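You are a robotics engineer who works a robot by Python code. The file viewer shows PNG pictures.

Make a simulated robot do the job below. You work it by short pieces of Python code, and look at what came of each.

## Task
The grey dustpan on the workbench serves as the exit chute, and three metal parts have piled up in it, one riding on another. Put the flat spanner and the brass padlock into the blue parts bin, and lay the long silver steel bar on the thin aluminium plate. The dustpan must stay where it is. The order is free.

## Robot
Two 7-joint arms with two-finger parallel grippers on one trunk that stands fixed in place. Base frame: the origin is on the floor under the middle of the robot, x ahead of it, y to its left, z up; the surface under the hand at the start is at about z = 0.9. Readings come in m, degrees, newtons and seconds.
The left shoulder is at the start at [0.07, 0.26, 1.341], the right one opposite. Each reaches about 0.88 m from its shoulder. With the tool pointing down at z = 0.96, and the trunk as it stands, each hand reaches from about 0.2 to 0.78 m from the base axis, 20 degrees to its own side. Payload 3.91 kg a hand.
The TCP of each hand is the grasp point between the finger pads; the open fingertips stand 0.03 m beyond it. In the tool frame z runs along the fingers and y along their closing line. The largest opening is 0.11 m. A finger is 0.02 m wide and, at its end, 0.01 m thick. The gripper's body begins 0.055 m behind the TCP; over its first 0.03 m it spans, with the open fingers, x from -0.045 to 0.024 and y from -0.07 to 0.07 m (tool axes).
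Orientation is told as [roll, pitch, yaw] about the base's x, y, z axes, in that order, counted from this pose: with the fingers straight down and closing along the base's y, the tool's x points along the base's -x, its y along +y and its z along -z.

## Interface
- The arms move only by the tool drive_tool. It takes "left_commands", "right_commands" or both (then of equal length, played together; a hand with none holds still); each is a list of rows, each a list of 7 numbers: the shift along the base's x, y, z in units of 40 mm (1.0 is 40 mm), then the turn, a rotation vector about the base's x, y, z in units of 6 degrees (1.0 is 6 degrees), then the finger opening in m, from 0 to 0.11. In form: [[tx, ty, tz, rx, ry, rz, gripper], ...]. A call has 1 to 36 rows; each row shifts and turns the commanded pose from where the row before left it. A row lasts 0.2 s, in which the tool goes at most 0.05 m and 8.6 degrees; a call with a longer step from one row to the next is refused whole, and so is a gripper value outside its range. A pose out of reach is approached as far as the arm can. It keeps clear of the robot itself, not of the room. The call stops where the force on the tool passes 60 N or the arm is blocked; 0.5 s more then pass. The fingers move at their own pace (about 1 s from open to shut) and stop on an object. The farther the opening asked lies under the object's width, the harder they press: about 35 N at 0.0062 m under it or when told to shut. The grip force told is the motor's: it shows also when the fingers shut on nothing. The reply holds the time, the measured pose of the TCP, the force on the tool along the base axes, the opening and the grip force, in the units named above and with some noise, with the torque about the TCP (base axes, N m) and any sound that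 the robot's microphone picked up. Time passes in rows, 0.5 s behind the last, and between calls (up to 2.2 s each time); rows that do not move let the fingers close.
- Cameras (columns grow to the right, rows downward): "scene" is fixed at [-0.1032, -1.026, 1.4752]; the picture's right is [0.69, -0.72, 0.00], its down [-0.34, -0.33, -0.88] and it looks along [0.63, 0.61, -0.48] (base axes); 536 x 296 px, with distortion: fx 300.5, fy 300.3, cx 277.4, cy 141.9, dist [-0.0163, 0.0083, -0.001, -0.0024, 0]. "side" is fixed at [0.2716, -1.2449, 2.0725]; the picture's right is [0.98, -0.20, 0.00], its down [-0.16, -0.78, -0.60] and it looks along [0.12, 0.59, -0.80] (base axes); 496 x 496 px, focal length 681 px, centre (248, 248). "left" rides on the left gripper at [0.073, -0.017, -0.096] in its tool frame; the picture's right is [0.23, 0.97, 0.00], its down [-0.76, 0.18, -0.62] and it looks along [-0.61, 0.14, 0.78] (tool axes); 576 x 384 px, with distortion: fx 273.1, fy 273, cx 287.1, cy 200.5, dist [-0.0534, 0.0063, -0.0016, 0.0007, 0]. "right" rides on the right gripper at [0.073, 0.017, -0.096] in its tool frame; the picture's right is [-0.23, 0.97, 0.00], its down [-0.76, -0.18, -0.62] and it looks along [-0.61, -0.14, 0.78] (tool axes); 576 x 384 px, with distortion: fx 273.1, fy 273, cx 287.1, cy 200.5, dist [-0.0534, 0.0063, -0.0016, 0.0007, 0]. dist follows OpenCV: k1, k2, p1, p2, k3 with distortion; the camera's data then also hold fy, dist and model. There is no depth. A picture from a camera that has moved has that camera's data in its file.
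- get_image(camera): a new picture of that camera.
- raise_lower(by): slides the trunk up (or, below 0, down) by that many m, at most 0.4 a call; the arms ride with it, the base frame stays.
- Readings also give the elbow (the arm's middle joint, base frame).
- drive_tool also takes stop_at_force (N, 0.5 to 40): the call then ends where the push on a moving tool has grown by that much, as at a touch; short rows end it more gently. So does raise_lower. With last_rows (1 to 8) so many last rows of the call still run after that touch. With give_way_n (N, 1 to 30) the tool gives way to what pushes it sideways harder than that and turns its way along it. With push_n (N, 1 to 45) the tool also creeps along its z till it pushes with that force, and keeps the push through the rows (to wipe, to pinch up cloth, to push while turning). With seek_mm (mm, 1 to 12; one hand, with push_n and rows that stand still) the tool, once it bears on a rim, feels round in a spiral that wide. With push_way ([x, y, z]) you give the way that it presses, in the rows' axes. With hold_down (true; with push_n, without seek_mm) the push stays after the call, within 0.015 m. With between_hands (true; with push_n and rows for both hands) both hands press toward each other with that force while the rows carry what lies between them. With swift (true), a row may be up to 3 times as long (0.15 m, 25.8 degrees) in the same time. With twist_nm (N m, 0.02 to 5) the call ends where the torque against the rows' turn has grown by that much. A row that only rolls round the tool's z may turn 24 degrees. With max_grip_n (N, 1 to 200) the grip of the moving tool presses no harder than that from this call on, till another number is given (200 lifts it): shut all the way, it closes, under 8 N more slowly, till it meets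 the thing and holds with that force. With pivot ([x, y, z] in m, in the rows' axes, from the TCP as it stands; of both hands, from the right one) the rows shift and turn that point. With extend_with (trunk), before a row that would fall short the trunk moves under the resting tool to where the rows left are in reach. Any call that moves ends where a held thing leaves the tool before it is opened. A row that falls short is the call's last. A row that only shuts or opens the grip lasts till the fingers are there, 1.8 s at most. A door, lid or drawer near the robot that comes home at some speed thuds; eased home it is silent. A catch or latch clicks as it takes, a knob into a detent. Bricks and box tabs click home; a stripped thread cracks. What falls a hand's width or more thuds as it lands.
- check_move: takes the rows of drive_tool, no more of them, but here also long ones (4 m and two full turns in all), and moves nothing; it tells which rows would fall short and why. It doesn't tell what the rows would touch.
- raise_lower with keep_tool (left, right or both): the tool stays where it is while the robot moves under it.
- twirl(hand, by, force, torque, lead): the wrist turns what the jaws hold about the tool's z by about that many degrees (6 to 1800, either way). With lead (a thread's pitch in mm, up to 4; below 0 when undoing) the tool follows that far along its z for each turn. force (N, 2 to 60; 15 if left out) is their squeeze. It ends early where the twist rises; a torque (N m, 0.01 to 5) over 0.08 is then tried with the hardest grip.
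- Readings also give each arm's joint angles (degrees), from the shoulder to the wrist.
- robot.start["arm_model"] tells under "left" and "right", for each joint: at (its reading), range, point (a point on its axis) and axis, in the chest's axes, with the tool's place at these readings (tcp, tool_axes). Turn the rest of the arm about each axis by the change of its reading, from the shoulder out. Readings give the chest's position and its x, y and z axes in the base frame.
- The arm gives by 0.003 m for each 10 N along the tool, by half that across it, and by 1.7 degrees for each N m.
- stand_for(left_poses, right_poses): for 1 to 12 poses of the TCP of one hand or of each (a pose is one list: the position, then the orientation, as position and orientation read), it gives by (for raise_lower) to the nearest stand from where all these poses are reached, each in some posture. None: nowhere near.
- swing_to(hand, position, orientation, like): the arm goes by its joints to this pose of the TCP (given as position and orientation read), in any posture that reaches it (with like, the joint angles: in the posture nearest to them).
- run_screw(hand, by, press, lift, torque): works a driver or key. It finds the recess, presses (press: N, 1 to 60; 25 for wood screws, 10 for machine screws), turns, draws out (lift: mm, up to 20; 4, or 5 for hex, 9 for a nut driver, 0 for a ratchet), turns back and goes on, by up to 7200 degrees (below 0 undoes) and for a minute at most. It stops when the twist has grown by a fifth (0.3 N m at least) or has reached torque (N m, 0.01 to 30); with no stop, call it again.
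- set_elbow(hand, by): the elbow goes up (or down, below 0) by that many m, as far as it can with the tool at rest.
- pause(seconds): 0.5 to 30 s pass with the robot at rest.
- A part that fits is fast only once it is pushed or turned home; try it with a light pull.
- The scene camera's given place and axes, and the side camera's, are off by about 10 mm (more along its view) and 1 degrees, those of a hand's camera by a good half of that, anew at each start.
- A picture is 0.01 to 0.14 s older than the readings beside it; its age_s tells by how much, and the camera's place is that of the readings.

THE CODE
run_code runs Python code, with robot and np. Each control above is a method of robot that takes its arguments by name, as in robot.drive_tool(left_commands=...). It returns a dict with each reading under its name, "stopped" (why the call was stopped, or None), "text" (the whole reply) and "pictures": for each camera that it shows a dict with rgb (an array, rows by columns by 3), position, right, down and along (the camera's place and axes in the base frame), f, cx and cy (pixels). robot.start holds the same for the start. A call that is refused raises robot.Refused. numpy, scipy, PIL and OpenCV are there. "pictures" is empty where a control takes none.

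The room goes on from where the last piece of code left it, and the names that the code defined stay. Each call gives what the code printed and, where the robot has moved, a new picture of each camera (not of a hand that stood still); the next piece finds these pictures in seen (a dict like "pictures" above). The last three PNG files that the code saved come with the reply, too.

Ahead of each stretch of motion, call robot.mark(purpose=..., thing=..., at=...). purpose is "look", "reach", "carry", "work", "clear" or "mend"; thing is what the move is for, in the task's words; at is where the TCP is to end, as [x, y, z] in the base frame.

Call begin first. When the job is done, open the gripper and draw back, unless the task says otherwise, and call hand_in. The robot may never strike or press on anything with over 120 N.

Request:
begin()

```text
The code runs in /workdir/runs/start0.
clock: 0.0
left_position: [0.4543, -0.0506, 1.345]
left_orientation: [0.0, -0.1, 0.1]
left_contact_force: [0.4, 0.1, -0.1]
left_moment: [0.03, 0.0, 0.01]
left_width: 0.1098
left_finger_force: 0.0
left_joint angles: [148.8, -11.3, -125.8, 88.0, -38.1, 58.7, -161.1]
left_elbow: [0.2737, 0.1606, 1.6435]
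right_position: [0.4271, -0.4669, 1.3011]
right_orientation: [0.0, 0.0, 0.0]
right_contact_force: [0.2, -0.4, -0.5]
right_moment: [0.01, -0.04, 0.03]
right_width: 0.1097
right_finger_force: 0.2
right_joint angles: [-19.5, 132.9, 24.8, 108.1, -74.5, 37.3, 130.3]
right_elbow: [0.1856, -0.5287, 1.5835]
trunk travel left (down, up): [-0.851, 0.089]
chest position: [0.0005, -0.0007, 1.3396]
chest axes: [[1.0, 0.0004, -0.0001], [-0.0004, 1.0, 0.0002], [0.0001, -0.0002, 1.0]]
at 0 s; pictures: scene, right, left, side
```

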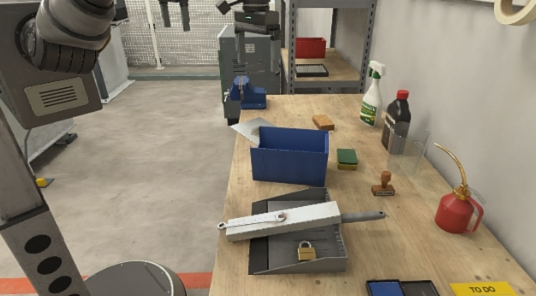

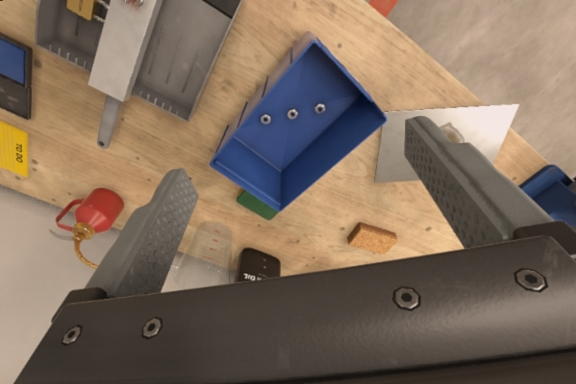

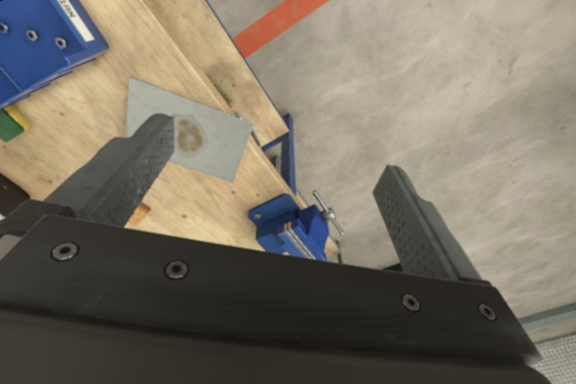

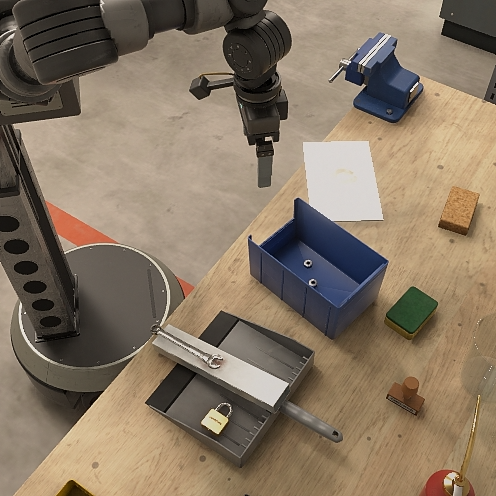

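```python
from PIL import Image
import cv2
S=robot.start
print(S.keys())
P=S['pictures']
for k,v in P.items():
    print(k,{a:(b if a!='rgb' else b.shape) for a,b in v.items()})
def crop(pic,box,scale,name):
    im=Image.fromarray(pic['rgb']).crop(box)
    im=im.resize((int(im.width*scale),int(im.height*scale)),Image.BICUBIC); im.save(name)
crop(P['side'],(130,290,360,480),5,'a.png')
crop(P['scene'],(200,170,400,290),6,'b.png')
crop(P['right'],(0,0,260,170),4,'c.png')
```

```text
dict_keys(['stopped', 'text', 'clock', 'left_position', 'left_orientation', 'left_contact_force', 'left_moment', 'left_width', 'left_finger_force', 'left_joint angles', 'left_elbow', 'right_position', 'right_orientation', 'right_contact_force', 'right_moment', 'right_width', 'right_finger_force', 'right_joint angles', 'right_elbow', 'trunk travel left (down, up)', 'chest position', 'chest axes', 'pictures', 'arm_model'])
scene {'position': array([-0.1032, -1.026 ,  1.4752]), 'right': array([ 0.692 , -0.7219,  0.    ]), 'down': array([-0.345 , -0.3307, -0.8784]), 'along': array([ 0.6341,  0.6079, -0.4779]), 'f': 300.5, 'cx': 277.4, 'cy': 141.9, 'fy': 300.3, 'dist': array([-0.0163,  0.0083, -0.001 , -0.0024,  0.    ]), 'model': 'radial', 'age_s': 0.024, 'rgb': (296, 536, 3)}
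right {'position': array([ 0.355 , -0.4499,  1.3966]), 'right': array([2.264e-01, 9.741e-01, 5.000e-04]), 'down': array([ 0.7617, -0.1773,  0.6232]), 'along': array([ 0.6071, -0.1407, -0.7821]), 'f': 273.1, 'cx': 287.1, 'cy': 200.5, 'fy': 273.0, 'dist': array([-0.0534,  0.0063, -0.0016,  0.0007,  0.    ]), 'model': 'radial', 'age_s': 0.032, 'rgb': (384, 576, 3)}
left {'position': array([ 0.3801, -0.0693,  1.4431]), 'right': array([-0.2272,  0.9738,  0.001 ]), 'down': array([0.7622, 0.1771, 0.6227]), 'along': array([ 0.6061,  0.1423, -0.7826]), 'f': 273.1, 'cx': 287.1, 'cy': 200.5, 'fy': 273.0, 'dist': array([-0.0534,  0.0063, -0.0016,  0.0007,  0.    ]), 'model': 'radial', 'age_s': 0.041, 'rgb': (384, 576, 3)}
side {'position': array([ 0.2716, -1.2449,  2.0725]), 'right': array([ 0.9796, -0.2007,  0.    ]), 'down': array([-0.1601, -0.7813, -0.6033]), 'along': array([ 0.1211,  0.591 , -0.7975]), 'f': 681.4, 'cx': 248.0, 'cy': 248.0, 'age_s': 0.042, 'rgb': (496, 496, 3)}
at 0 s; pictures: a.png, b.png, c.png
```

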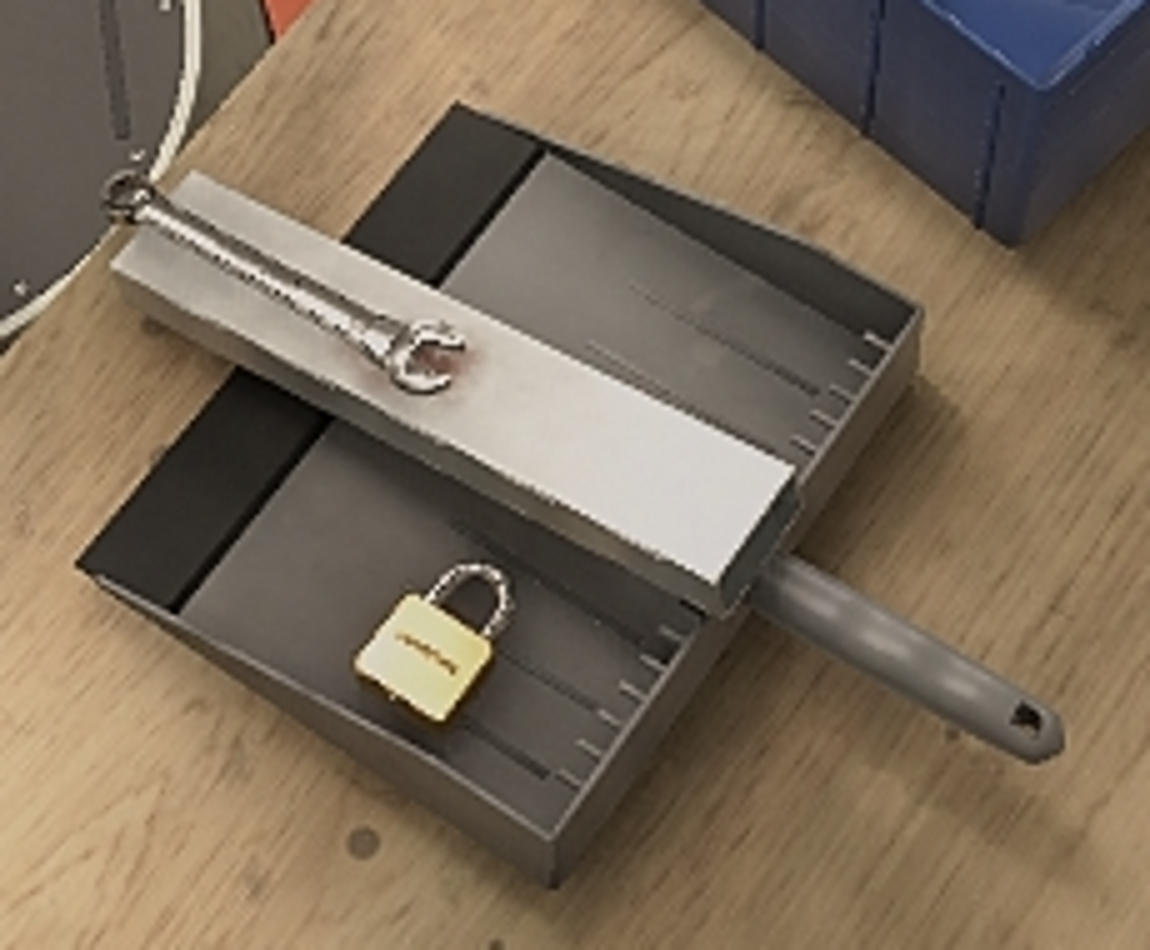

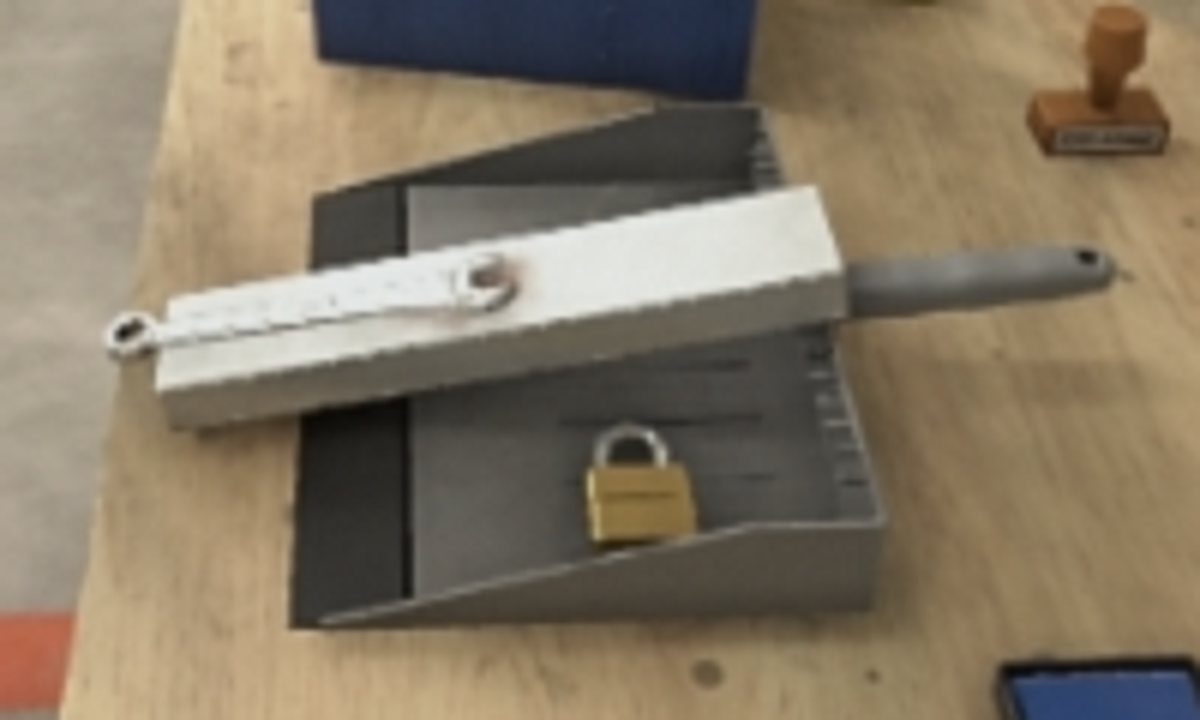

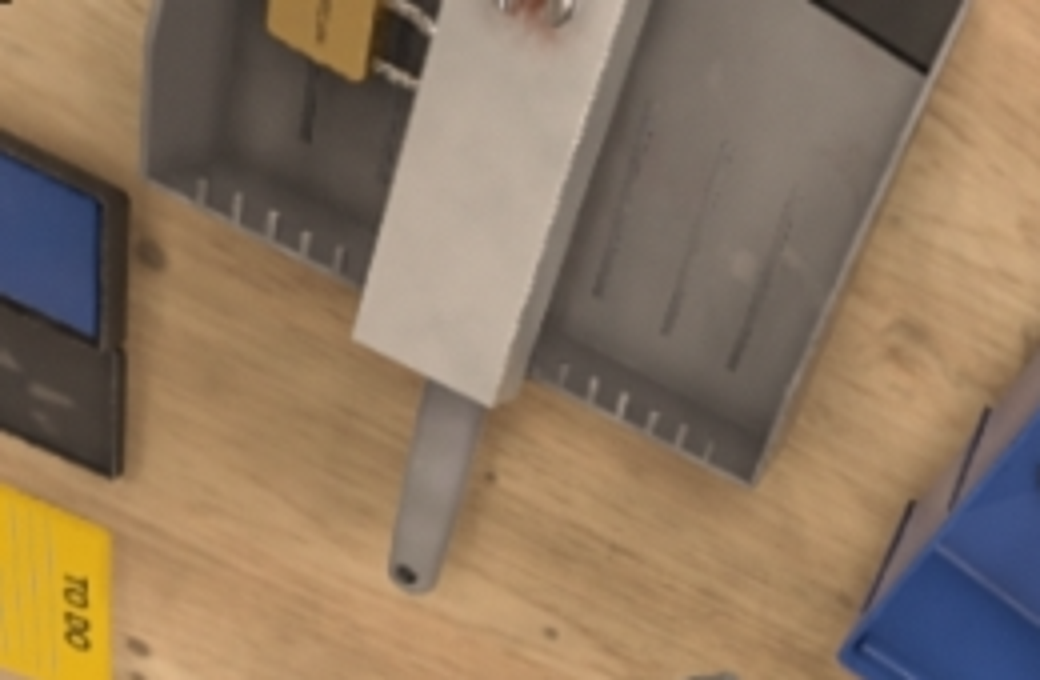

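```python
def avg(cam,n=6):
    ims=[];
    for i in range(n):
        r=robot.get_image(camera=cam); p=r['pictures'][cam]; ims.append(p['rgb'].astype(float))
    p=dict(p); p['rgb']=np.clip(np.mean(ims,0),0,255).astype(np.uint8); return p
A={c:avg(c) for c in ['scene','side','right','left']}
def Kd(p):
    K=np.array([[p['f'],0,p['cx']],[0,p.get('fy',p['f']),p['cy']],[0,0,1.]])
    d=np.array(p.get('dist',np.zeros(5)),float); return K,d
def Rm(p):
    R=np.array([p['right'],p['down'],p['along']]).T
    u,s,vt=np.linalg.svd(R); return u@vt
def ray(p,uv):
    K,d=Kd(p); x=cv2.undistortPoints(np.array([[uv]],float),K,d)[0,0]
    v=Rm(p)@np.array([x[0],x[1],1]); return np.array(p['position'],float),v/np.linalg.norm(v)
def onz(p,uv,z):
    o,v=ray(p,uv); return o+v*(z-o[2])/v[2]
def proj(p,X):
    K,d=Kd(p); X=np.atleast_2d(X).astype(float)
    Xc=(X-p['position'])@Rm(p)
    return cv2.projectPoints(Xc,np.zeros(3),np.zeros(3),K,d)[0][:,0]
def tri(obs):
    M=np.zeros((3,3));b=np.zeros(3);rs=[]
    for p,uv in obs:
        o,v=ray(p,uv);Q=np.eye(3)-np.outer(v,v);M+=Q;b+=Q@o;rs.append((o,Q))
    X=np.linalg.solve(M,b); return X,[round(float(np.linalg.norm(Q@(X-o))),4) for o,Q in rs]
from PIL import ImageDraw
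def gcrop(pic,box,scale,name,step=10,pts=None):
    im=Image.fromarray(pic['rgb']).crop(box)
    im=im.resize((int(im.width*scale),int(im.height*scale)),Image.BICUBIC)
    d=ImageDraw.Draw(im)
    for u in range((box[0]//step+1)*step,box[2],step):
        x=(u-box[0]+.5)*scale; d.line([x,0,x,8],fill='red'); d.text((x+2,8),str(u),fill='red')
    for v in range((box[1]//step+1)*step,box[3],step):
        y=(v-box[1]+.5)*scale; d.line([0,y,8,y],fill='red'); d.text((10,y-5),str(v),fill='red')
    if pts is not None:
        for u,v in pts:
            x=(u-box[0]+.5)*scale;y=(v-box[1]+.5)*scale
            d.line([x-5,y,x+5,y],fill='magenta');d.line([x,y-5,x,y+5],fill='magenta')
    im.save(name)
np.set_printoptions(precision=4,suppress=True)
gcrop(A['side'],(230,120,410,350),5,'a.png')
gcrop(A['scene'],(215,100,375,200),7,'b.png')
gcrop(A['right'],(200,20,540,230),3.5,'c.png',20)
print(robot.get_image(camera='side')['text'])
```

```text
taken
at 0 s; pictures: a.png, b.png, c.png
```

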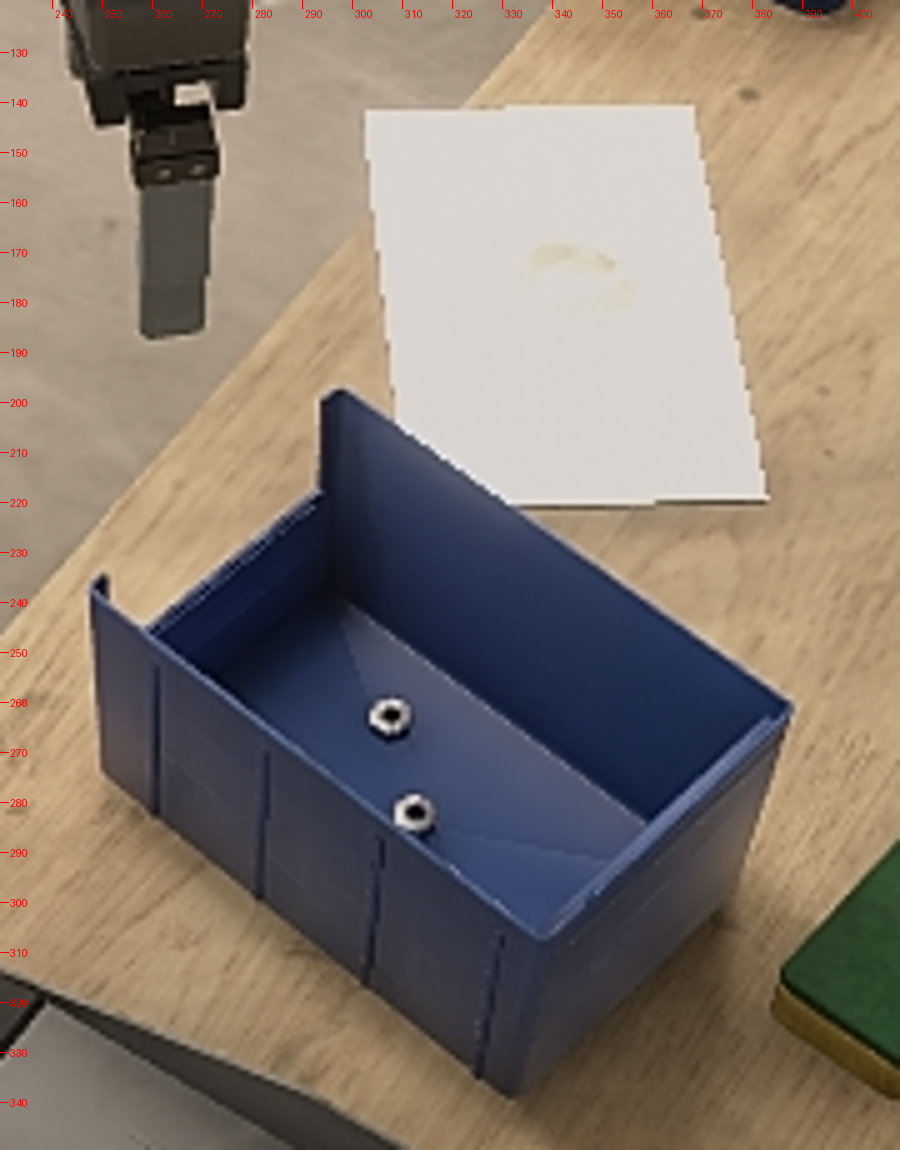

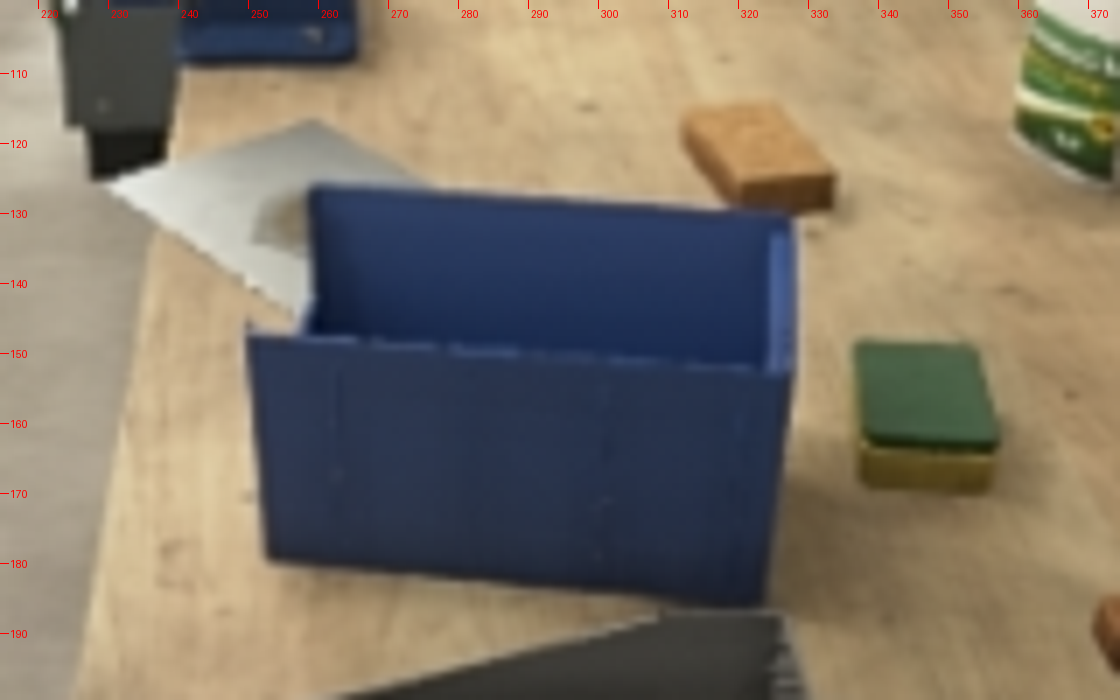

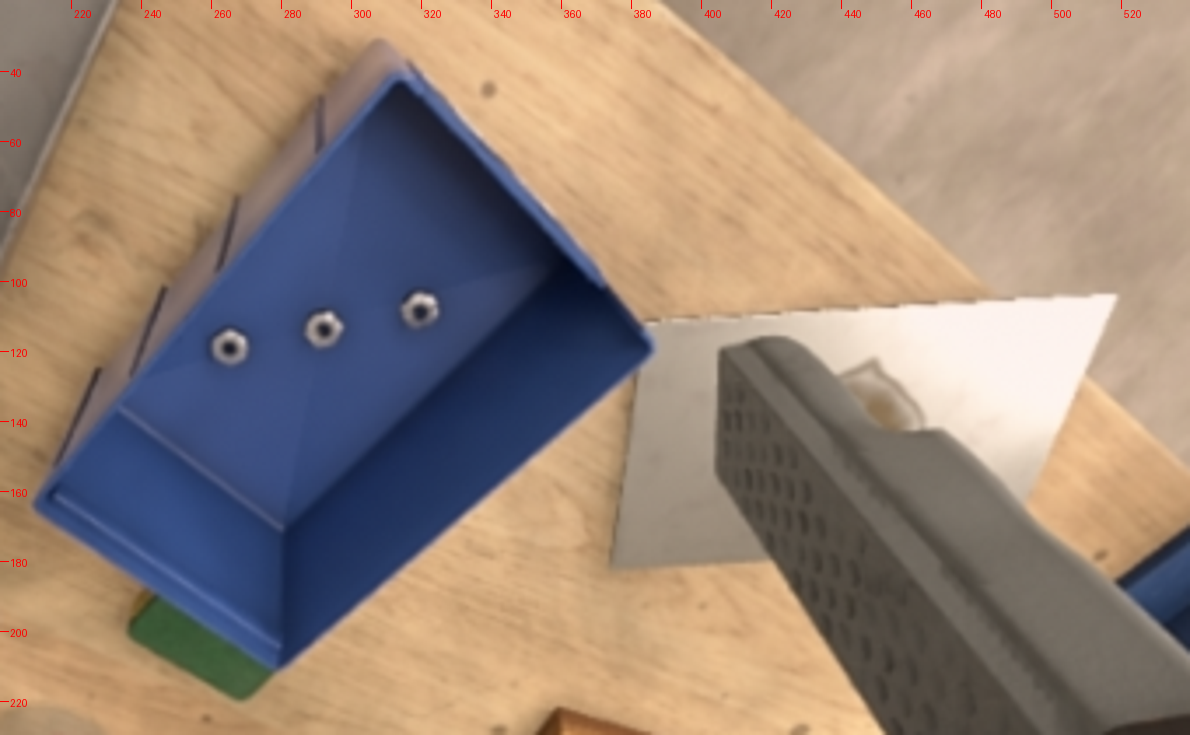

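```python
gcrop(A['left'],(0,0,300,230),4,'a.png',20)
gcrop(A['side'],(140,300,350,475),6,'b.png')
gcrop(A['scene'],(210,180,395,285),7,'c.png')
```

```text
at 0 s; pictures: a.png, b.png, c.png
```

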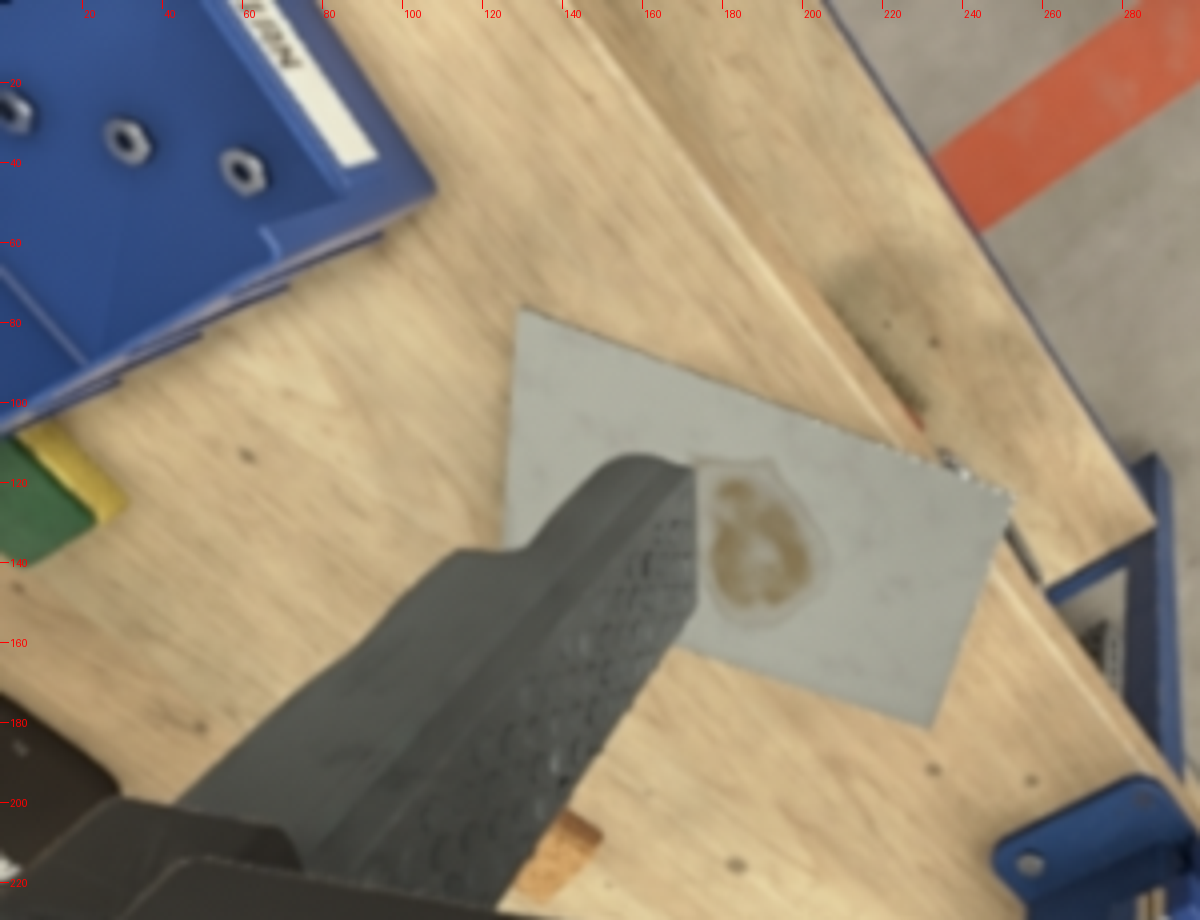

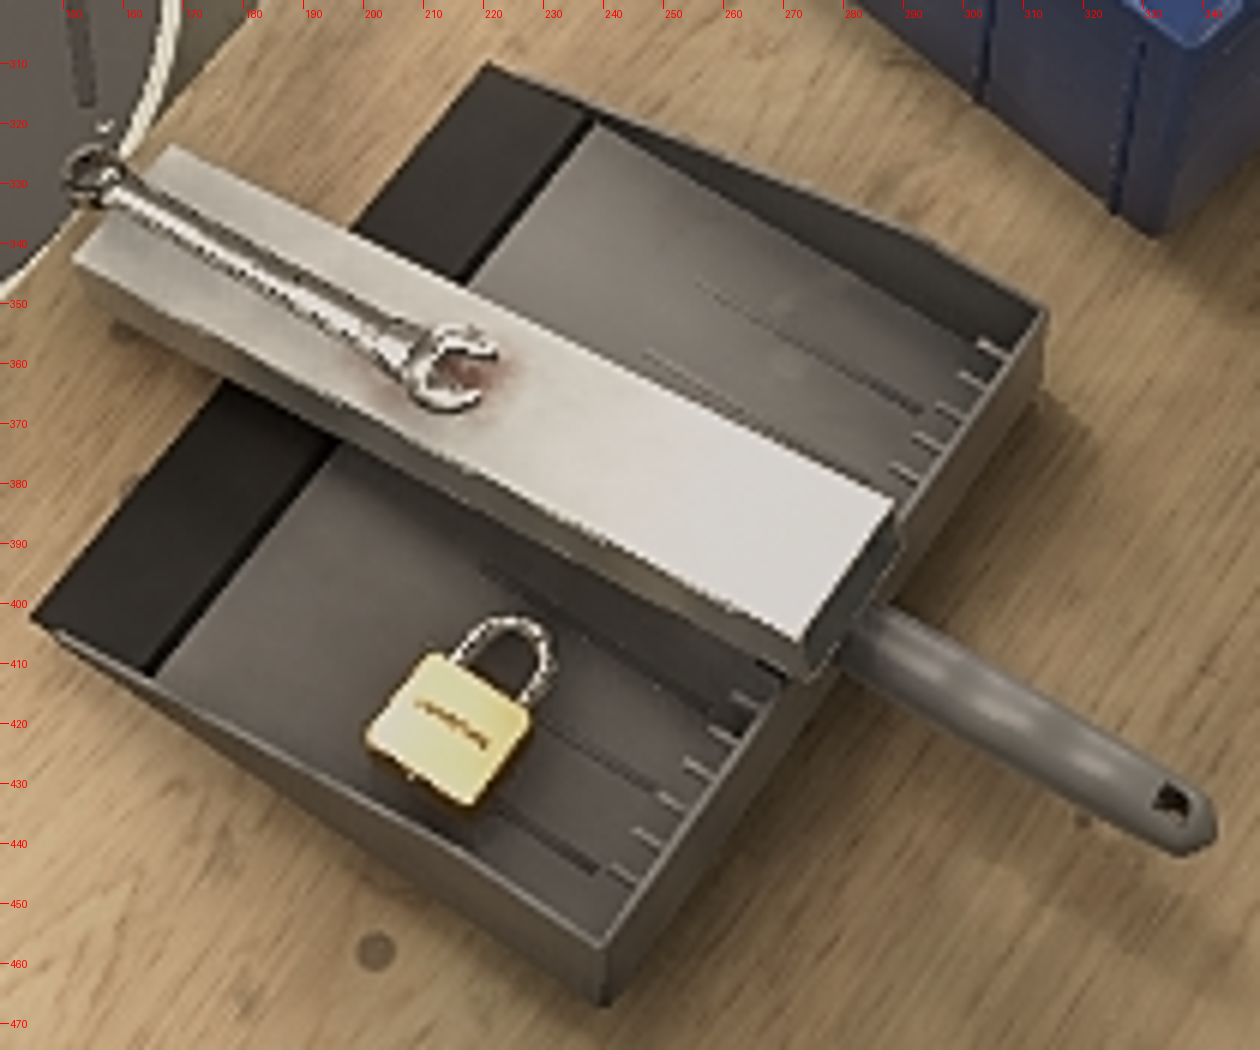

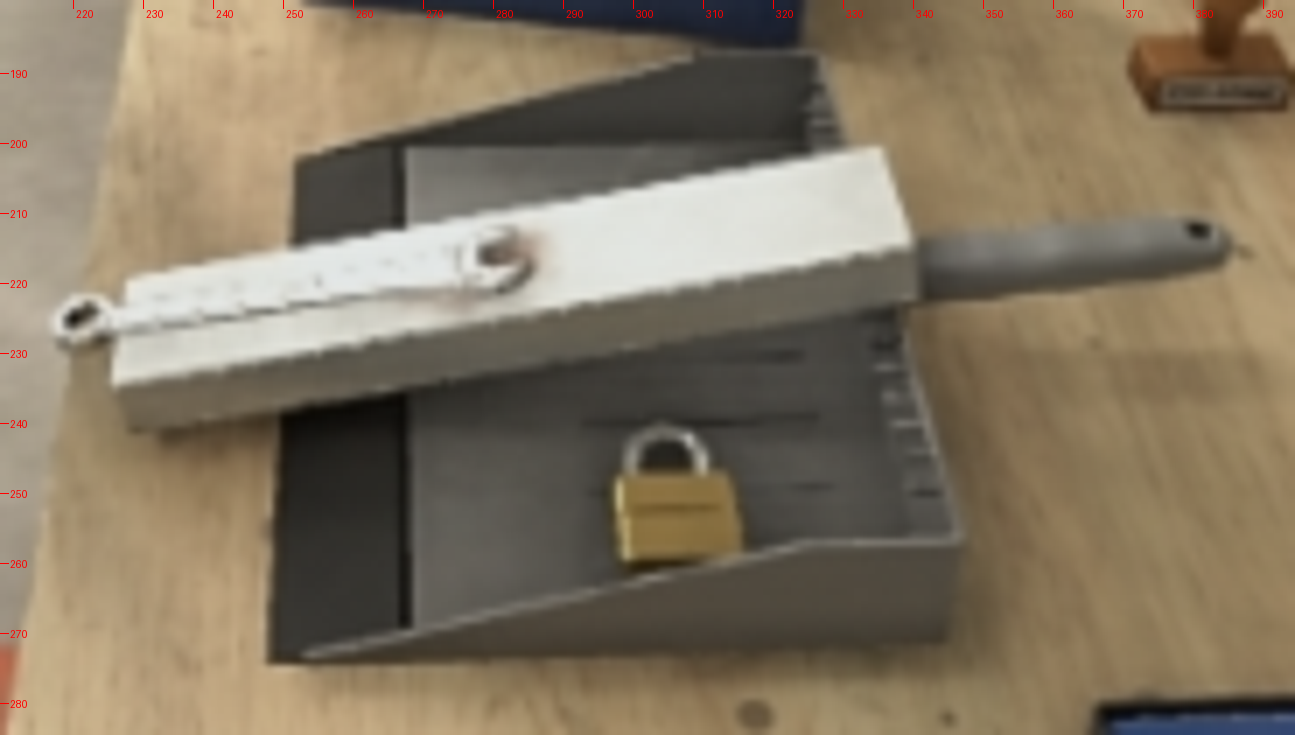

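```python
gcrop(A['right'],(20,0,260,160),5,'a.png',10)
```

```text
at 0 s; pictures: a.png
```

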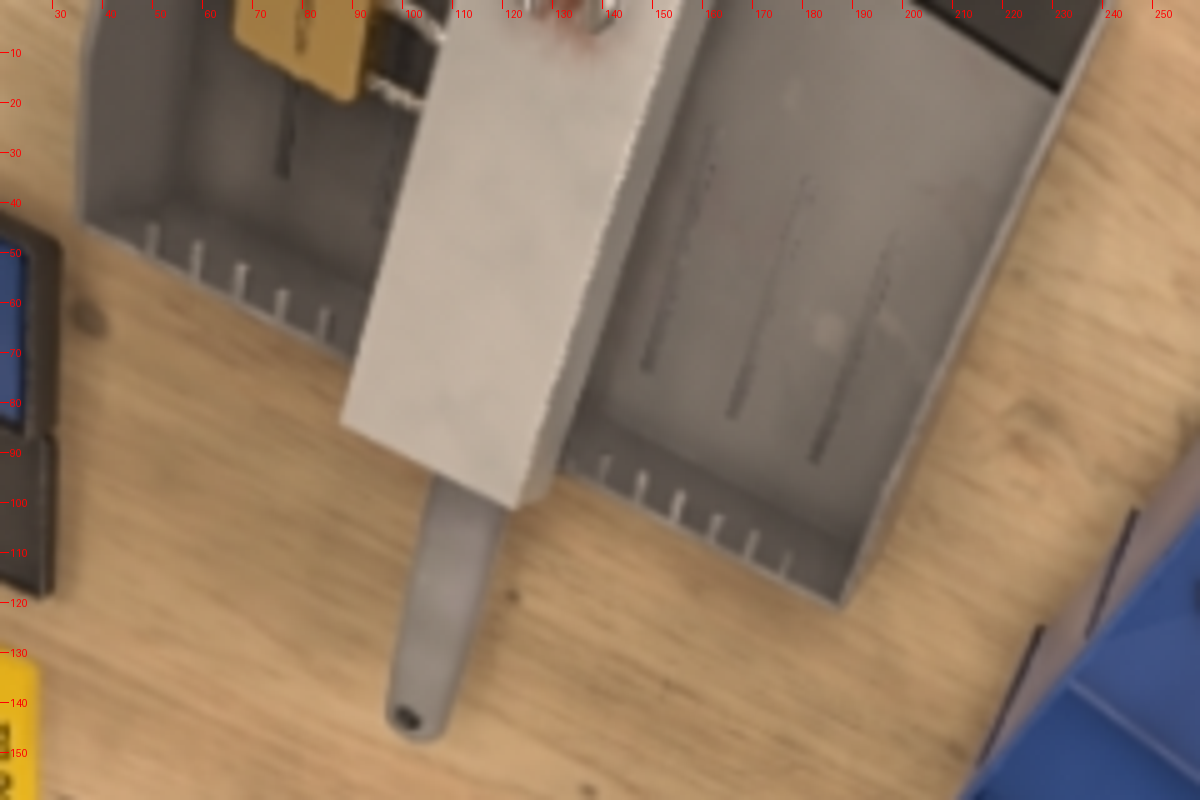

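```python
from scipy.optimize import least_squares
from scipy.spatial.transform import Rotation as Rot
CR={'sA':('side',230,120,5),'cA':('scene',215,100,7),'rA':('right',200,20,3.5),'lA':('left',0,0,4),'sB':('side',140,300,6),'cB':('scene',210,180,7),'rB':('right',20,0,5)}
OB={
'plate1':dict(sA=(365,111),cA=(104,185),rA=(1118,294),lA=(1016,494)),
'plate2':dict(sA=(693,105),cA=(313,119),lA=(931,729)),
'plate3':dict(sA=(768,499),rA=(611,568)),
'nut1':dict(sA=(390,716),rA=(421,310),lA=(242,171)),
'nut2':dict(sA=(414,812),rA=(324,329),lA=(127,141)),
'nut3':dict(rA=(230,348),lA=(10,111)),
'binBF':dict(sA=(793,707),cA=(795,215),rA=(277,671)),
'binBN':dict(sA=(541,941),cA=(792,372),rA=(34,505)),
'binFF':dict(sA=(337,389),cA=(311,186),rA=(655,347)),
'binFN':dict(sA=(92,588),cA=(247,335),rA=(400,70)),
'panBF':dict(sB=(1046,310),cB=(817,53),rB=(841,609)),
'panBN':dict(sB=(602,945),cB=(960,540),rB=(80,220)),
'panBNb':dict(sB=(604,1007),cB=(946,640)),
'panFN':dict(sB=(30,618),cB=(268,662)),
'panFF':dict(sB=(488,62),cB=(297,160)),
'hole':dict(sB=(1171,800),cB=(1197,231),rB=(406,717)),
'barHF':dict(sB=(894,501),cB=(881,146),rB=(517,509)),
'barHN':dict(sB=(802,641),cB=(914,245),rB=(341,422)),
'barLF':dict(sB=(171,144),cB=(127,278)),
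'barLN':dict(sB=(73,259),cB=(111,385)),
'knot':dict(sB=(375,951),cB=(755,715)),
'knot2':dict(sB=(1084,821),rB=(513,597),cB=(1095,343)),
'knot3':dict(sA=(749,95),rA=(1101,555),lA=(933,770)),
'ring':dict(sB=(95,176),cB=(81,318)),
}
def uvof(c,xy):
    cam,x0,y0,s=CR[c]; return cam,(x0+xy[0]/s-.5,y0+xy[1]/s-.5)
PIC=dict(A)   # picture name -> picture
MOUNT={'scene':'scene','side':'side','right':'right','left':'left'}
cams=['scene','side','right','left']
def corr(p,d):
    q=dict(p);R=Rm(p); R2=R@Rot.from_rotvec(d[3:]).as_matrix()
    q['position']=np.array(p['position'])+R@d[:3]; q['right'],q['down'],q['along']=R2.T; return q
def BA(extra=None,verbose=True):
    names=list(OB)
    X0=np.array([tri([(PIC[uvof(c,xy)[0]],uvof(c,xy)[1]) for c,xy in OB[n].items()])[0] for n in names])
    def res(x):
        D={c:x[6*i:6*i+6] for i,c in enumerate(cams)}; X=dict(zip(names,x[24:].reshape(-1,3)))
        Q={k:corr(PIC[k],D[MOUNT[k]]) for k in PIC}
        r=[]
        for n in names:
            for c,xy in OB[n].items():
                cam,uv=uvof(c,xy); r+=list((proj(Q[cam],X[n])[0]-uv)/0.6)
        for c in cams:
            s=1 if c in('scene','side') else .55
            r+=list(D[c][:3]/(np.array([.006,.006,.01])*s))+list(D[c][3:]/(np.radians(.65)*s))
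        tz=[X[n][2] for n in ['knot','knot2','knot3','panBNb']]+[X[n][2]-.002 for n in ['plate1','plate2','plate3','panFN','panFF']]
        r+=list((np.array(tz)-np.mean(tz))/.0015)
        if extra: r+=extra(X,Q)
        return np.array(r)
    s=least_squares(res,np.r_[np.zeros(24),X0.ravel()],loss='soft_l1',x_scale=0.01)
    D={c:s.x[6*i:6*i+6] for i,c in enumerate(cams)}; X=dict(zip(names,s.x[24:].reshape(-1,3)))
    Q={k:corr(PIC[k],D[MOUNT[k]]) for k in PIC}
    if verbose:
        for c in cams: print(c,D[c][:3],np.degrees(D[c][3:]))
        for n in names: print(n,X[n],[(c,round(float(np.linalg.norm(proj(Q[uvof(c,xy)[0]],X[n])[0]-uvof(c,xy)[1])),1)) for c,xy in OB[n].items()])
    return D,X,Q
D,X,Q=BA()
tp=np.array(S['right_position'])
print((proj(Q['side'],[tp+[0,-.065,-.03],tp+[0,-.055,-.03]])-[230,120]+.5)*5)
for a,b in [('barHF','barHN'),('barLF','barLN'),('barHF','barLF'),('barHN','barLN'),('plate1','plate2'),('plate2','plate3'),('binBF','binBN'),('binBF','binFF')]:
    print(a,b,np.linalg.norm(X[a]-X[b]),X[a]-X[b])
```

```text
scene [-0.     -0.0006  0.0033] [-0.4086  0.9063  0.2883]
side [-0.0006 -0.0004  0.0041] [ 0.0828 -1.0026 -0.4262]
right [-0.0035 -0.0003  0.0028] [-0.2652 -0.6278  0.2688]
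left [ 0.002   0.0012 -0.0018] [ 0.1084  0.2956 -0.5313]
plate1 [ 0.6129 -0.0822  0.9076] [('sA', 0.5), ('cA', 0.1), ('rA', 0.3), ('lA', 0.3)]
plate2 [ 0.7695 -0.1072  0.9076] [('sA', 0.2), ('cA', 0.5), ('lA', 0.1)]
plate3 [ 0.7301 -0.3523  0.9072] [('sA', 0.3), ('rA', 0.4)]
nut1 [ 0.5379 -0.441   0.9157] [('sA', 0.3), ('rA', 0.1), ('lA', 0.1)]
nut2 [ 0.5361 -0.4905  0.9156] [('sA', 0.3), ('rA', 0.4), ('lA', 0.2)]
nut3 [ 0.5349 -0.5411  0.9142] [('rA', 0.2), ('lA', 0.2)]
binBF [ 0.6609 -0.5453  1.0294] [('sA', 0.1), ('cA', 0.3), ('rA', 0.2)]
binBN [ 0.5414 -0.6264  1.0282] [('sA', 0.3), ('cA', 0.3), ('rA', 0.1)]
binFF [ 0.5301 -0.3558  1.0289] [('sA', 0.6), ('cA', 0.3), ('rA', 0.6)]
binFN [ 0.4122 -0.4369  1.0269] [('sA', 0.3), ('cA', 0.2), ('rA', 0.1)]
panBF [ 0.4931 -0.6641  0.9516] [('sB', 0.2), ('cB', 0.2), ('rB', 0.1)]
panBN [ 0.3231 -0.8345  0.9515] [('sB', 0.2), ('cB', 0.1), ('rB', 0.1)]
panBNb [ 0.3231 -0.8356  0.9056] [('sB', 0.1), ('cB', 0.2)]
panFN [ 0.1721 -0.6856  0.9073] [('sB', 0.0), ('cB', 0.0)]
panFF [ 0.3412 -0.516   0.9071] [('sB', 0.3), ('cB', 0.5)]
hole [ 0.487  -0.8288  0.9642] [('sB', 0.3), ('cB', 0.4), ('rB', 0.1)]
barHF [ 0.4288 -0.7328  0.9827] [('sB', 0.2), ('cB', 0.0), ('rB', 0.2)]
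barHN [ 0.3925 -0.77    0.983 ] [('sB', 0.4), ('cB', 0.2), ('rB', 0.3)]
barLF [ 0.2345 -0.5419  0.9312] [('sB', 0.1), ('cB', 0.1)]
barLN [ 0.199  -0.5769  0.9291] [('sB', 0.1), ('cB', 0.1)]
knot [ 0.2608 -0.807   0.9055] [('sB', 0.1), ('cB', 0.1)]
knot2 [ 0.472  -0.8072  0.905 ] [('sB', 0.2), ('rB', 0.1), ('cB', 0.1)]
knot3 [ 0.7991 -0.1013  0.9054] [('sA', 0.8), ('rA', 27.6), ('lA', 0.9)]
ring [ 0.209  -0.5501  0.9341] [('sB', 0.3), ('cB', 0.4)]
[[185.6288 337.207 ]
 [179.2997 314.2461]]
barHF barHN 0.051994067529007204 [ 0.0363  0.0373 -0.0003]
barLF barLN 0.049823218126331 [0.0355 0.0349 0.0021]
barHF barLF 0.2771454714027901 [ 0.1943 -0.1908  0.0515]
barHN barLN 0.2786512128686906 [ 0.1935 -0.1931  0.0539]
plate1 plate2 0.15854445723721505 [-0.1566  0.025   0.0001]
plate2 plate3 0.24822978142743155 [0.0394 0.2451 0.0004]
binBF binBN 0.14435393018429699 [0.1195 0.081  0.0013]
binBF binFF 0.23026529291722722 [ 0.1308 -0.1895  0.0005]
at 0 s; pictures: none, as the robot has not moved
```

```python
del OB['knot3']['rA']
def extra(X,Q):
    r=list((proj(Q['side'],tp+[0,-.065,-.03])[0]-uvof('sA',(172,337))[1])/np.array([.6,1.2]))
    return r
D,X,Q=BA(extra)
def Rtool(o):
    return Rot.from_euler('xyz',o,degrees=True).as_matrix()@np.diag([-1,1,-1.])
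def T2B(pts,pos,o): return np.array(pos)+np.atleast_2d(pts)@Rtool(o).T
box=[[x,y,z] for x in(-.045,.024) for y in(-.07,.07) for z in(-.055,-.085)]+[[0,.06,.03],[0,-.06,.03]]
gcrop(A['side'],(180,40,310,195),7,'a.png',pts=proj(Q['side'],T2B(box+[[.073,.017,-.096]],S['right_position'],S['right_orientation'])))
gcrop(A['scene'],(140,0,310,130),7,'b.png',pts=list(proj(Q['scene'],T2B(box,S['right_position'],S['right_orientation'])))+list(proj(Q['scene'],T2B(box,S['left_position'],S['left_orientation']))))
im=dict(A['right']); im['rgb']=(255*(im['rgb']/255.)**.6).astype(np.uint8)
gcrop(im,(0,0,576,384),2,'c.png',40,pts=proj(Q['right'],T2B(box+[[.024,y,-.055] for y in np.arange(-.06,.061,.02)],S['right_position'],S['right_orientation'])))
```

```text
scene [ 0.0013 -0.0004  0.0038] [-0.4248  1.0049  0.2497]
side [ 0.0017 -0.0013  0.002 ] [ 0.0168 -0.9195 -0.3855]
right [-0.0028  0.0011  0.0055] [-0.3589 -0.5967  0.235 ]
left [0.0016 0.0023 0.0014] [-0.0821  0.2541 -0.4734]
plate1 [ 0.6177 -0.0814  0.9053] [('sA', 0.3), ('cA', 0.1), ('rA', 0.1), ('lA', 0.2)]
plate2 [ 0.7754 -0.1071  0.905 ] [('sA', 0.2), ('cA', 0.5), ('lA', 0.1)]
plate3 [ 0.7357 -0.3519  0.9043] [('sA', 0.4), ('rA', 0.5)]
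nut1 [ 0.5423 -0.4411  0.9132] [('sA', 0.1), ('rA', 0.1), ('lA', 0.1)]
nut2 [ 0.5405 -0.4908  0.913 ] [('sA', 0.2), ('rA', 0.3), ('lA', 0.1)]
nut3 [ 0.5392 -0.5413  0.9117] [('rA', 0.2), ('lA', 0.2)]
binBF [ 0.666  -0.5456  1.0271] [('sA', 0.1), ('cA', 0.3), ('rA', 0.2)]
binBN [ 0.5459 -0.627   1.026 ] [('sA', 0.2), ('cA', 0.4), ('rA', 0.1)]
binFF [ 0.5346 -0.3553  1.0262] [('sA', 0.4), ('cA', 0.2), ('rA', 0.4)]
binFN [ 0.416  -0.4369  1.0247] [('sA', 0.5), ('cA', 0.2), ('rA', 0.3)]
panBF [ 0.4974 -0.6648  0.9492] [('sB', 0.2), ('cB', 0.3), ('rB', 0.1)]
panBN [ 0.3267 -0.8357  0.9492] [('sB', 0.1), ('cB', 0.1), ('rB', 0.0)]
panBNb [ 0.3266 -0.8368  0.903 ] [('sB', 0.1), ('cB', 0.2)]
panFN [ 0.1753 -0.6861  0.9047] [('sB', 0.0), ('cB', 0.1)]
panFF [ 0.3452 -0.5162  0.9044] [('sB', 0.2), ('cB', 0.6)]
hole [ 0.4912 -0.83    0.962 ] [('sB', 0.3), ('cB', 0.4), ('rB', 0.1)]
barHF [ 0.4328 -0.7336  0.9805] [('sB', 0.2), ('cB', 0.0), ('rB', 0.2)]
barHN [ 0.3964 -0.771   0.9808] [('sB', 0.4), ('cB', 0.2), ('rB', 0.3)]
barLF [ 0.2381 -0.5418  0.9283] [('sB', 0.1), ('cB', 0.1)]
barLN [ 0.2024 -0.5768  0.9262] [('sB', 0.1), ('cB', 0.1)]
knot [ 0.2641 -0.808   0.9029] [('sB', 0.1), ('cB', 0.1)]
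knot2 [ 0.4763 -0.8084  0.9024] [('sB', 0.2), ('rB', 0.1), ('cB', 0.1)]
knot3 [ 0.8063 -0.103   0.9028] [('sA', 0.3), ('lA', 0.4)]
ring [ 0.2125 -0.5499  0.9312] [('sB', 0.3), ('cB', 0.4)]
at 0 s; pictures: a.png, b.png, c.png
```

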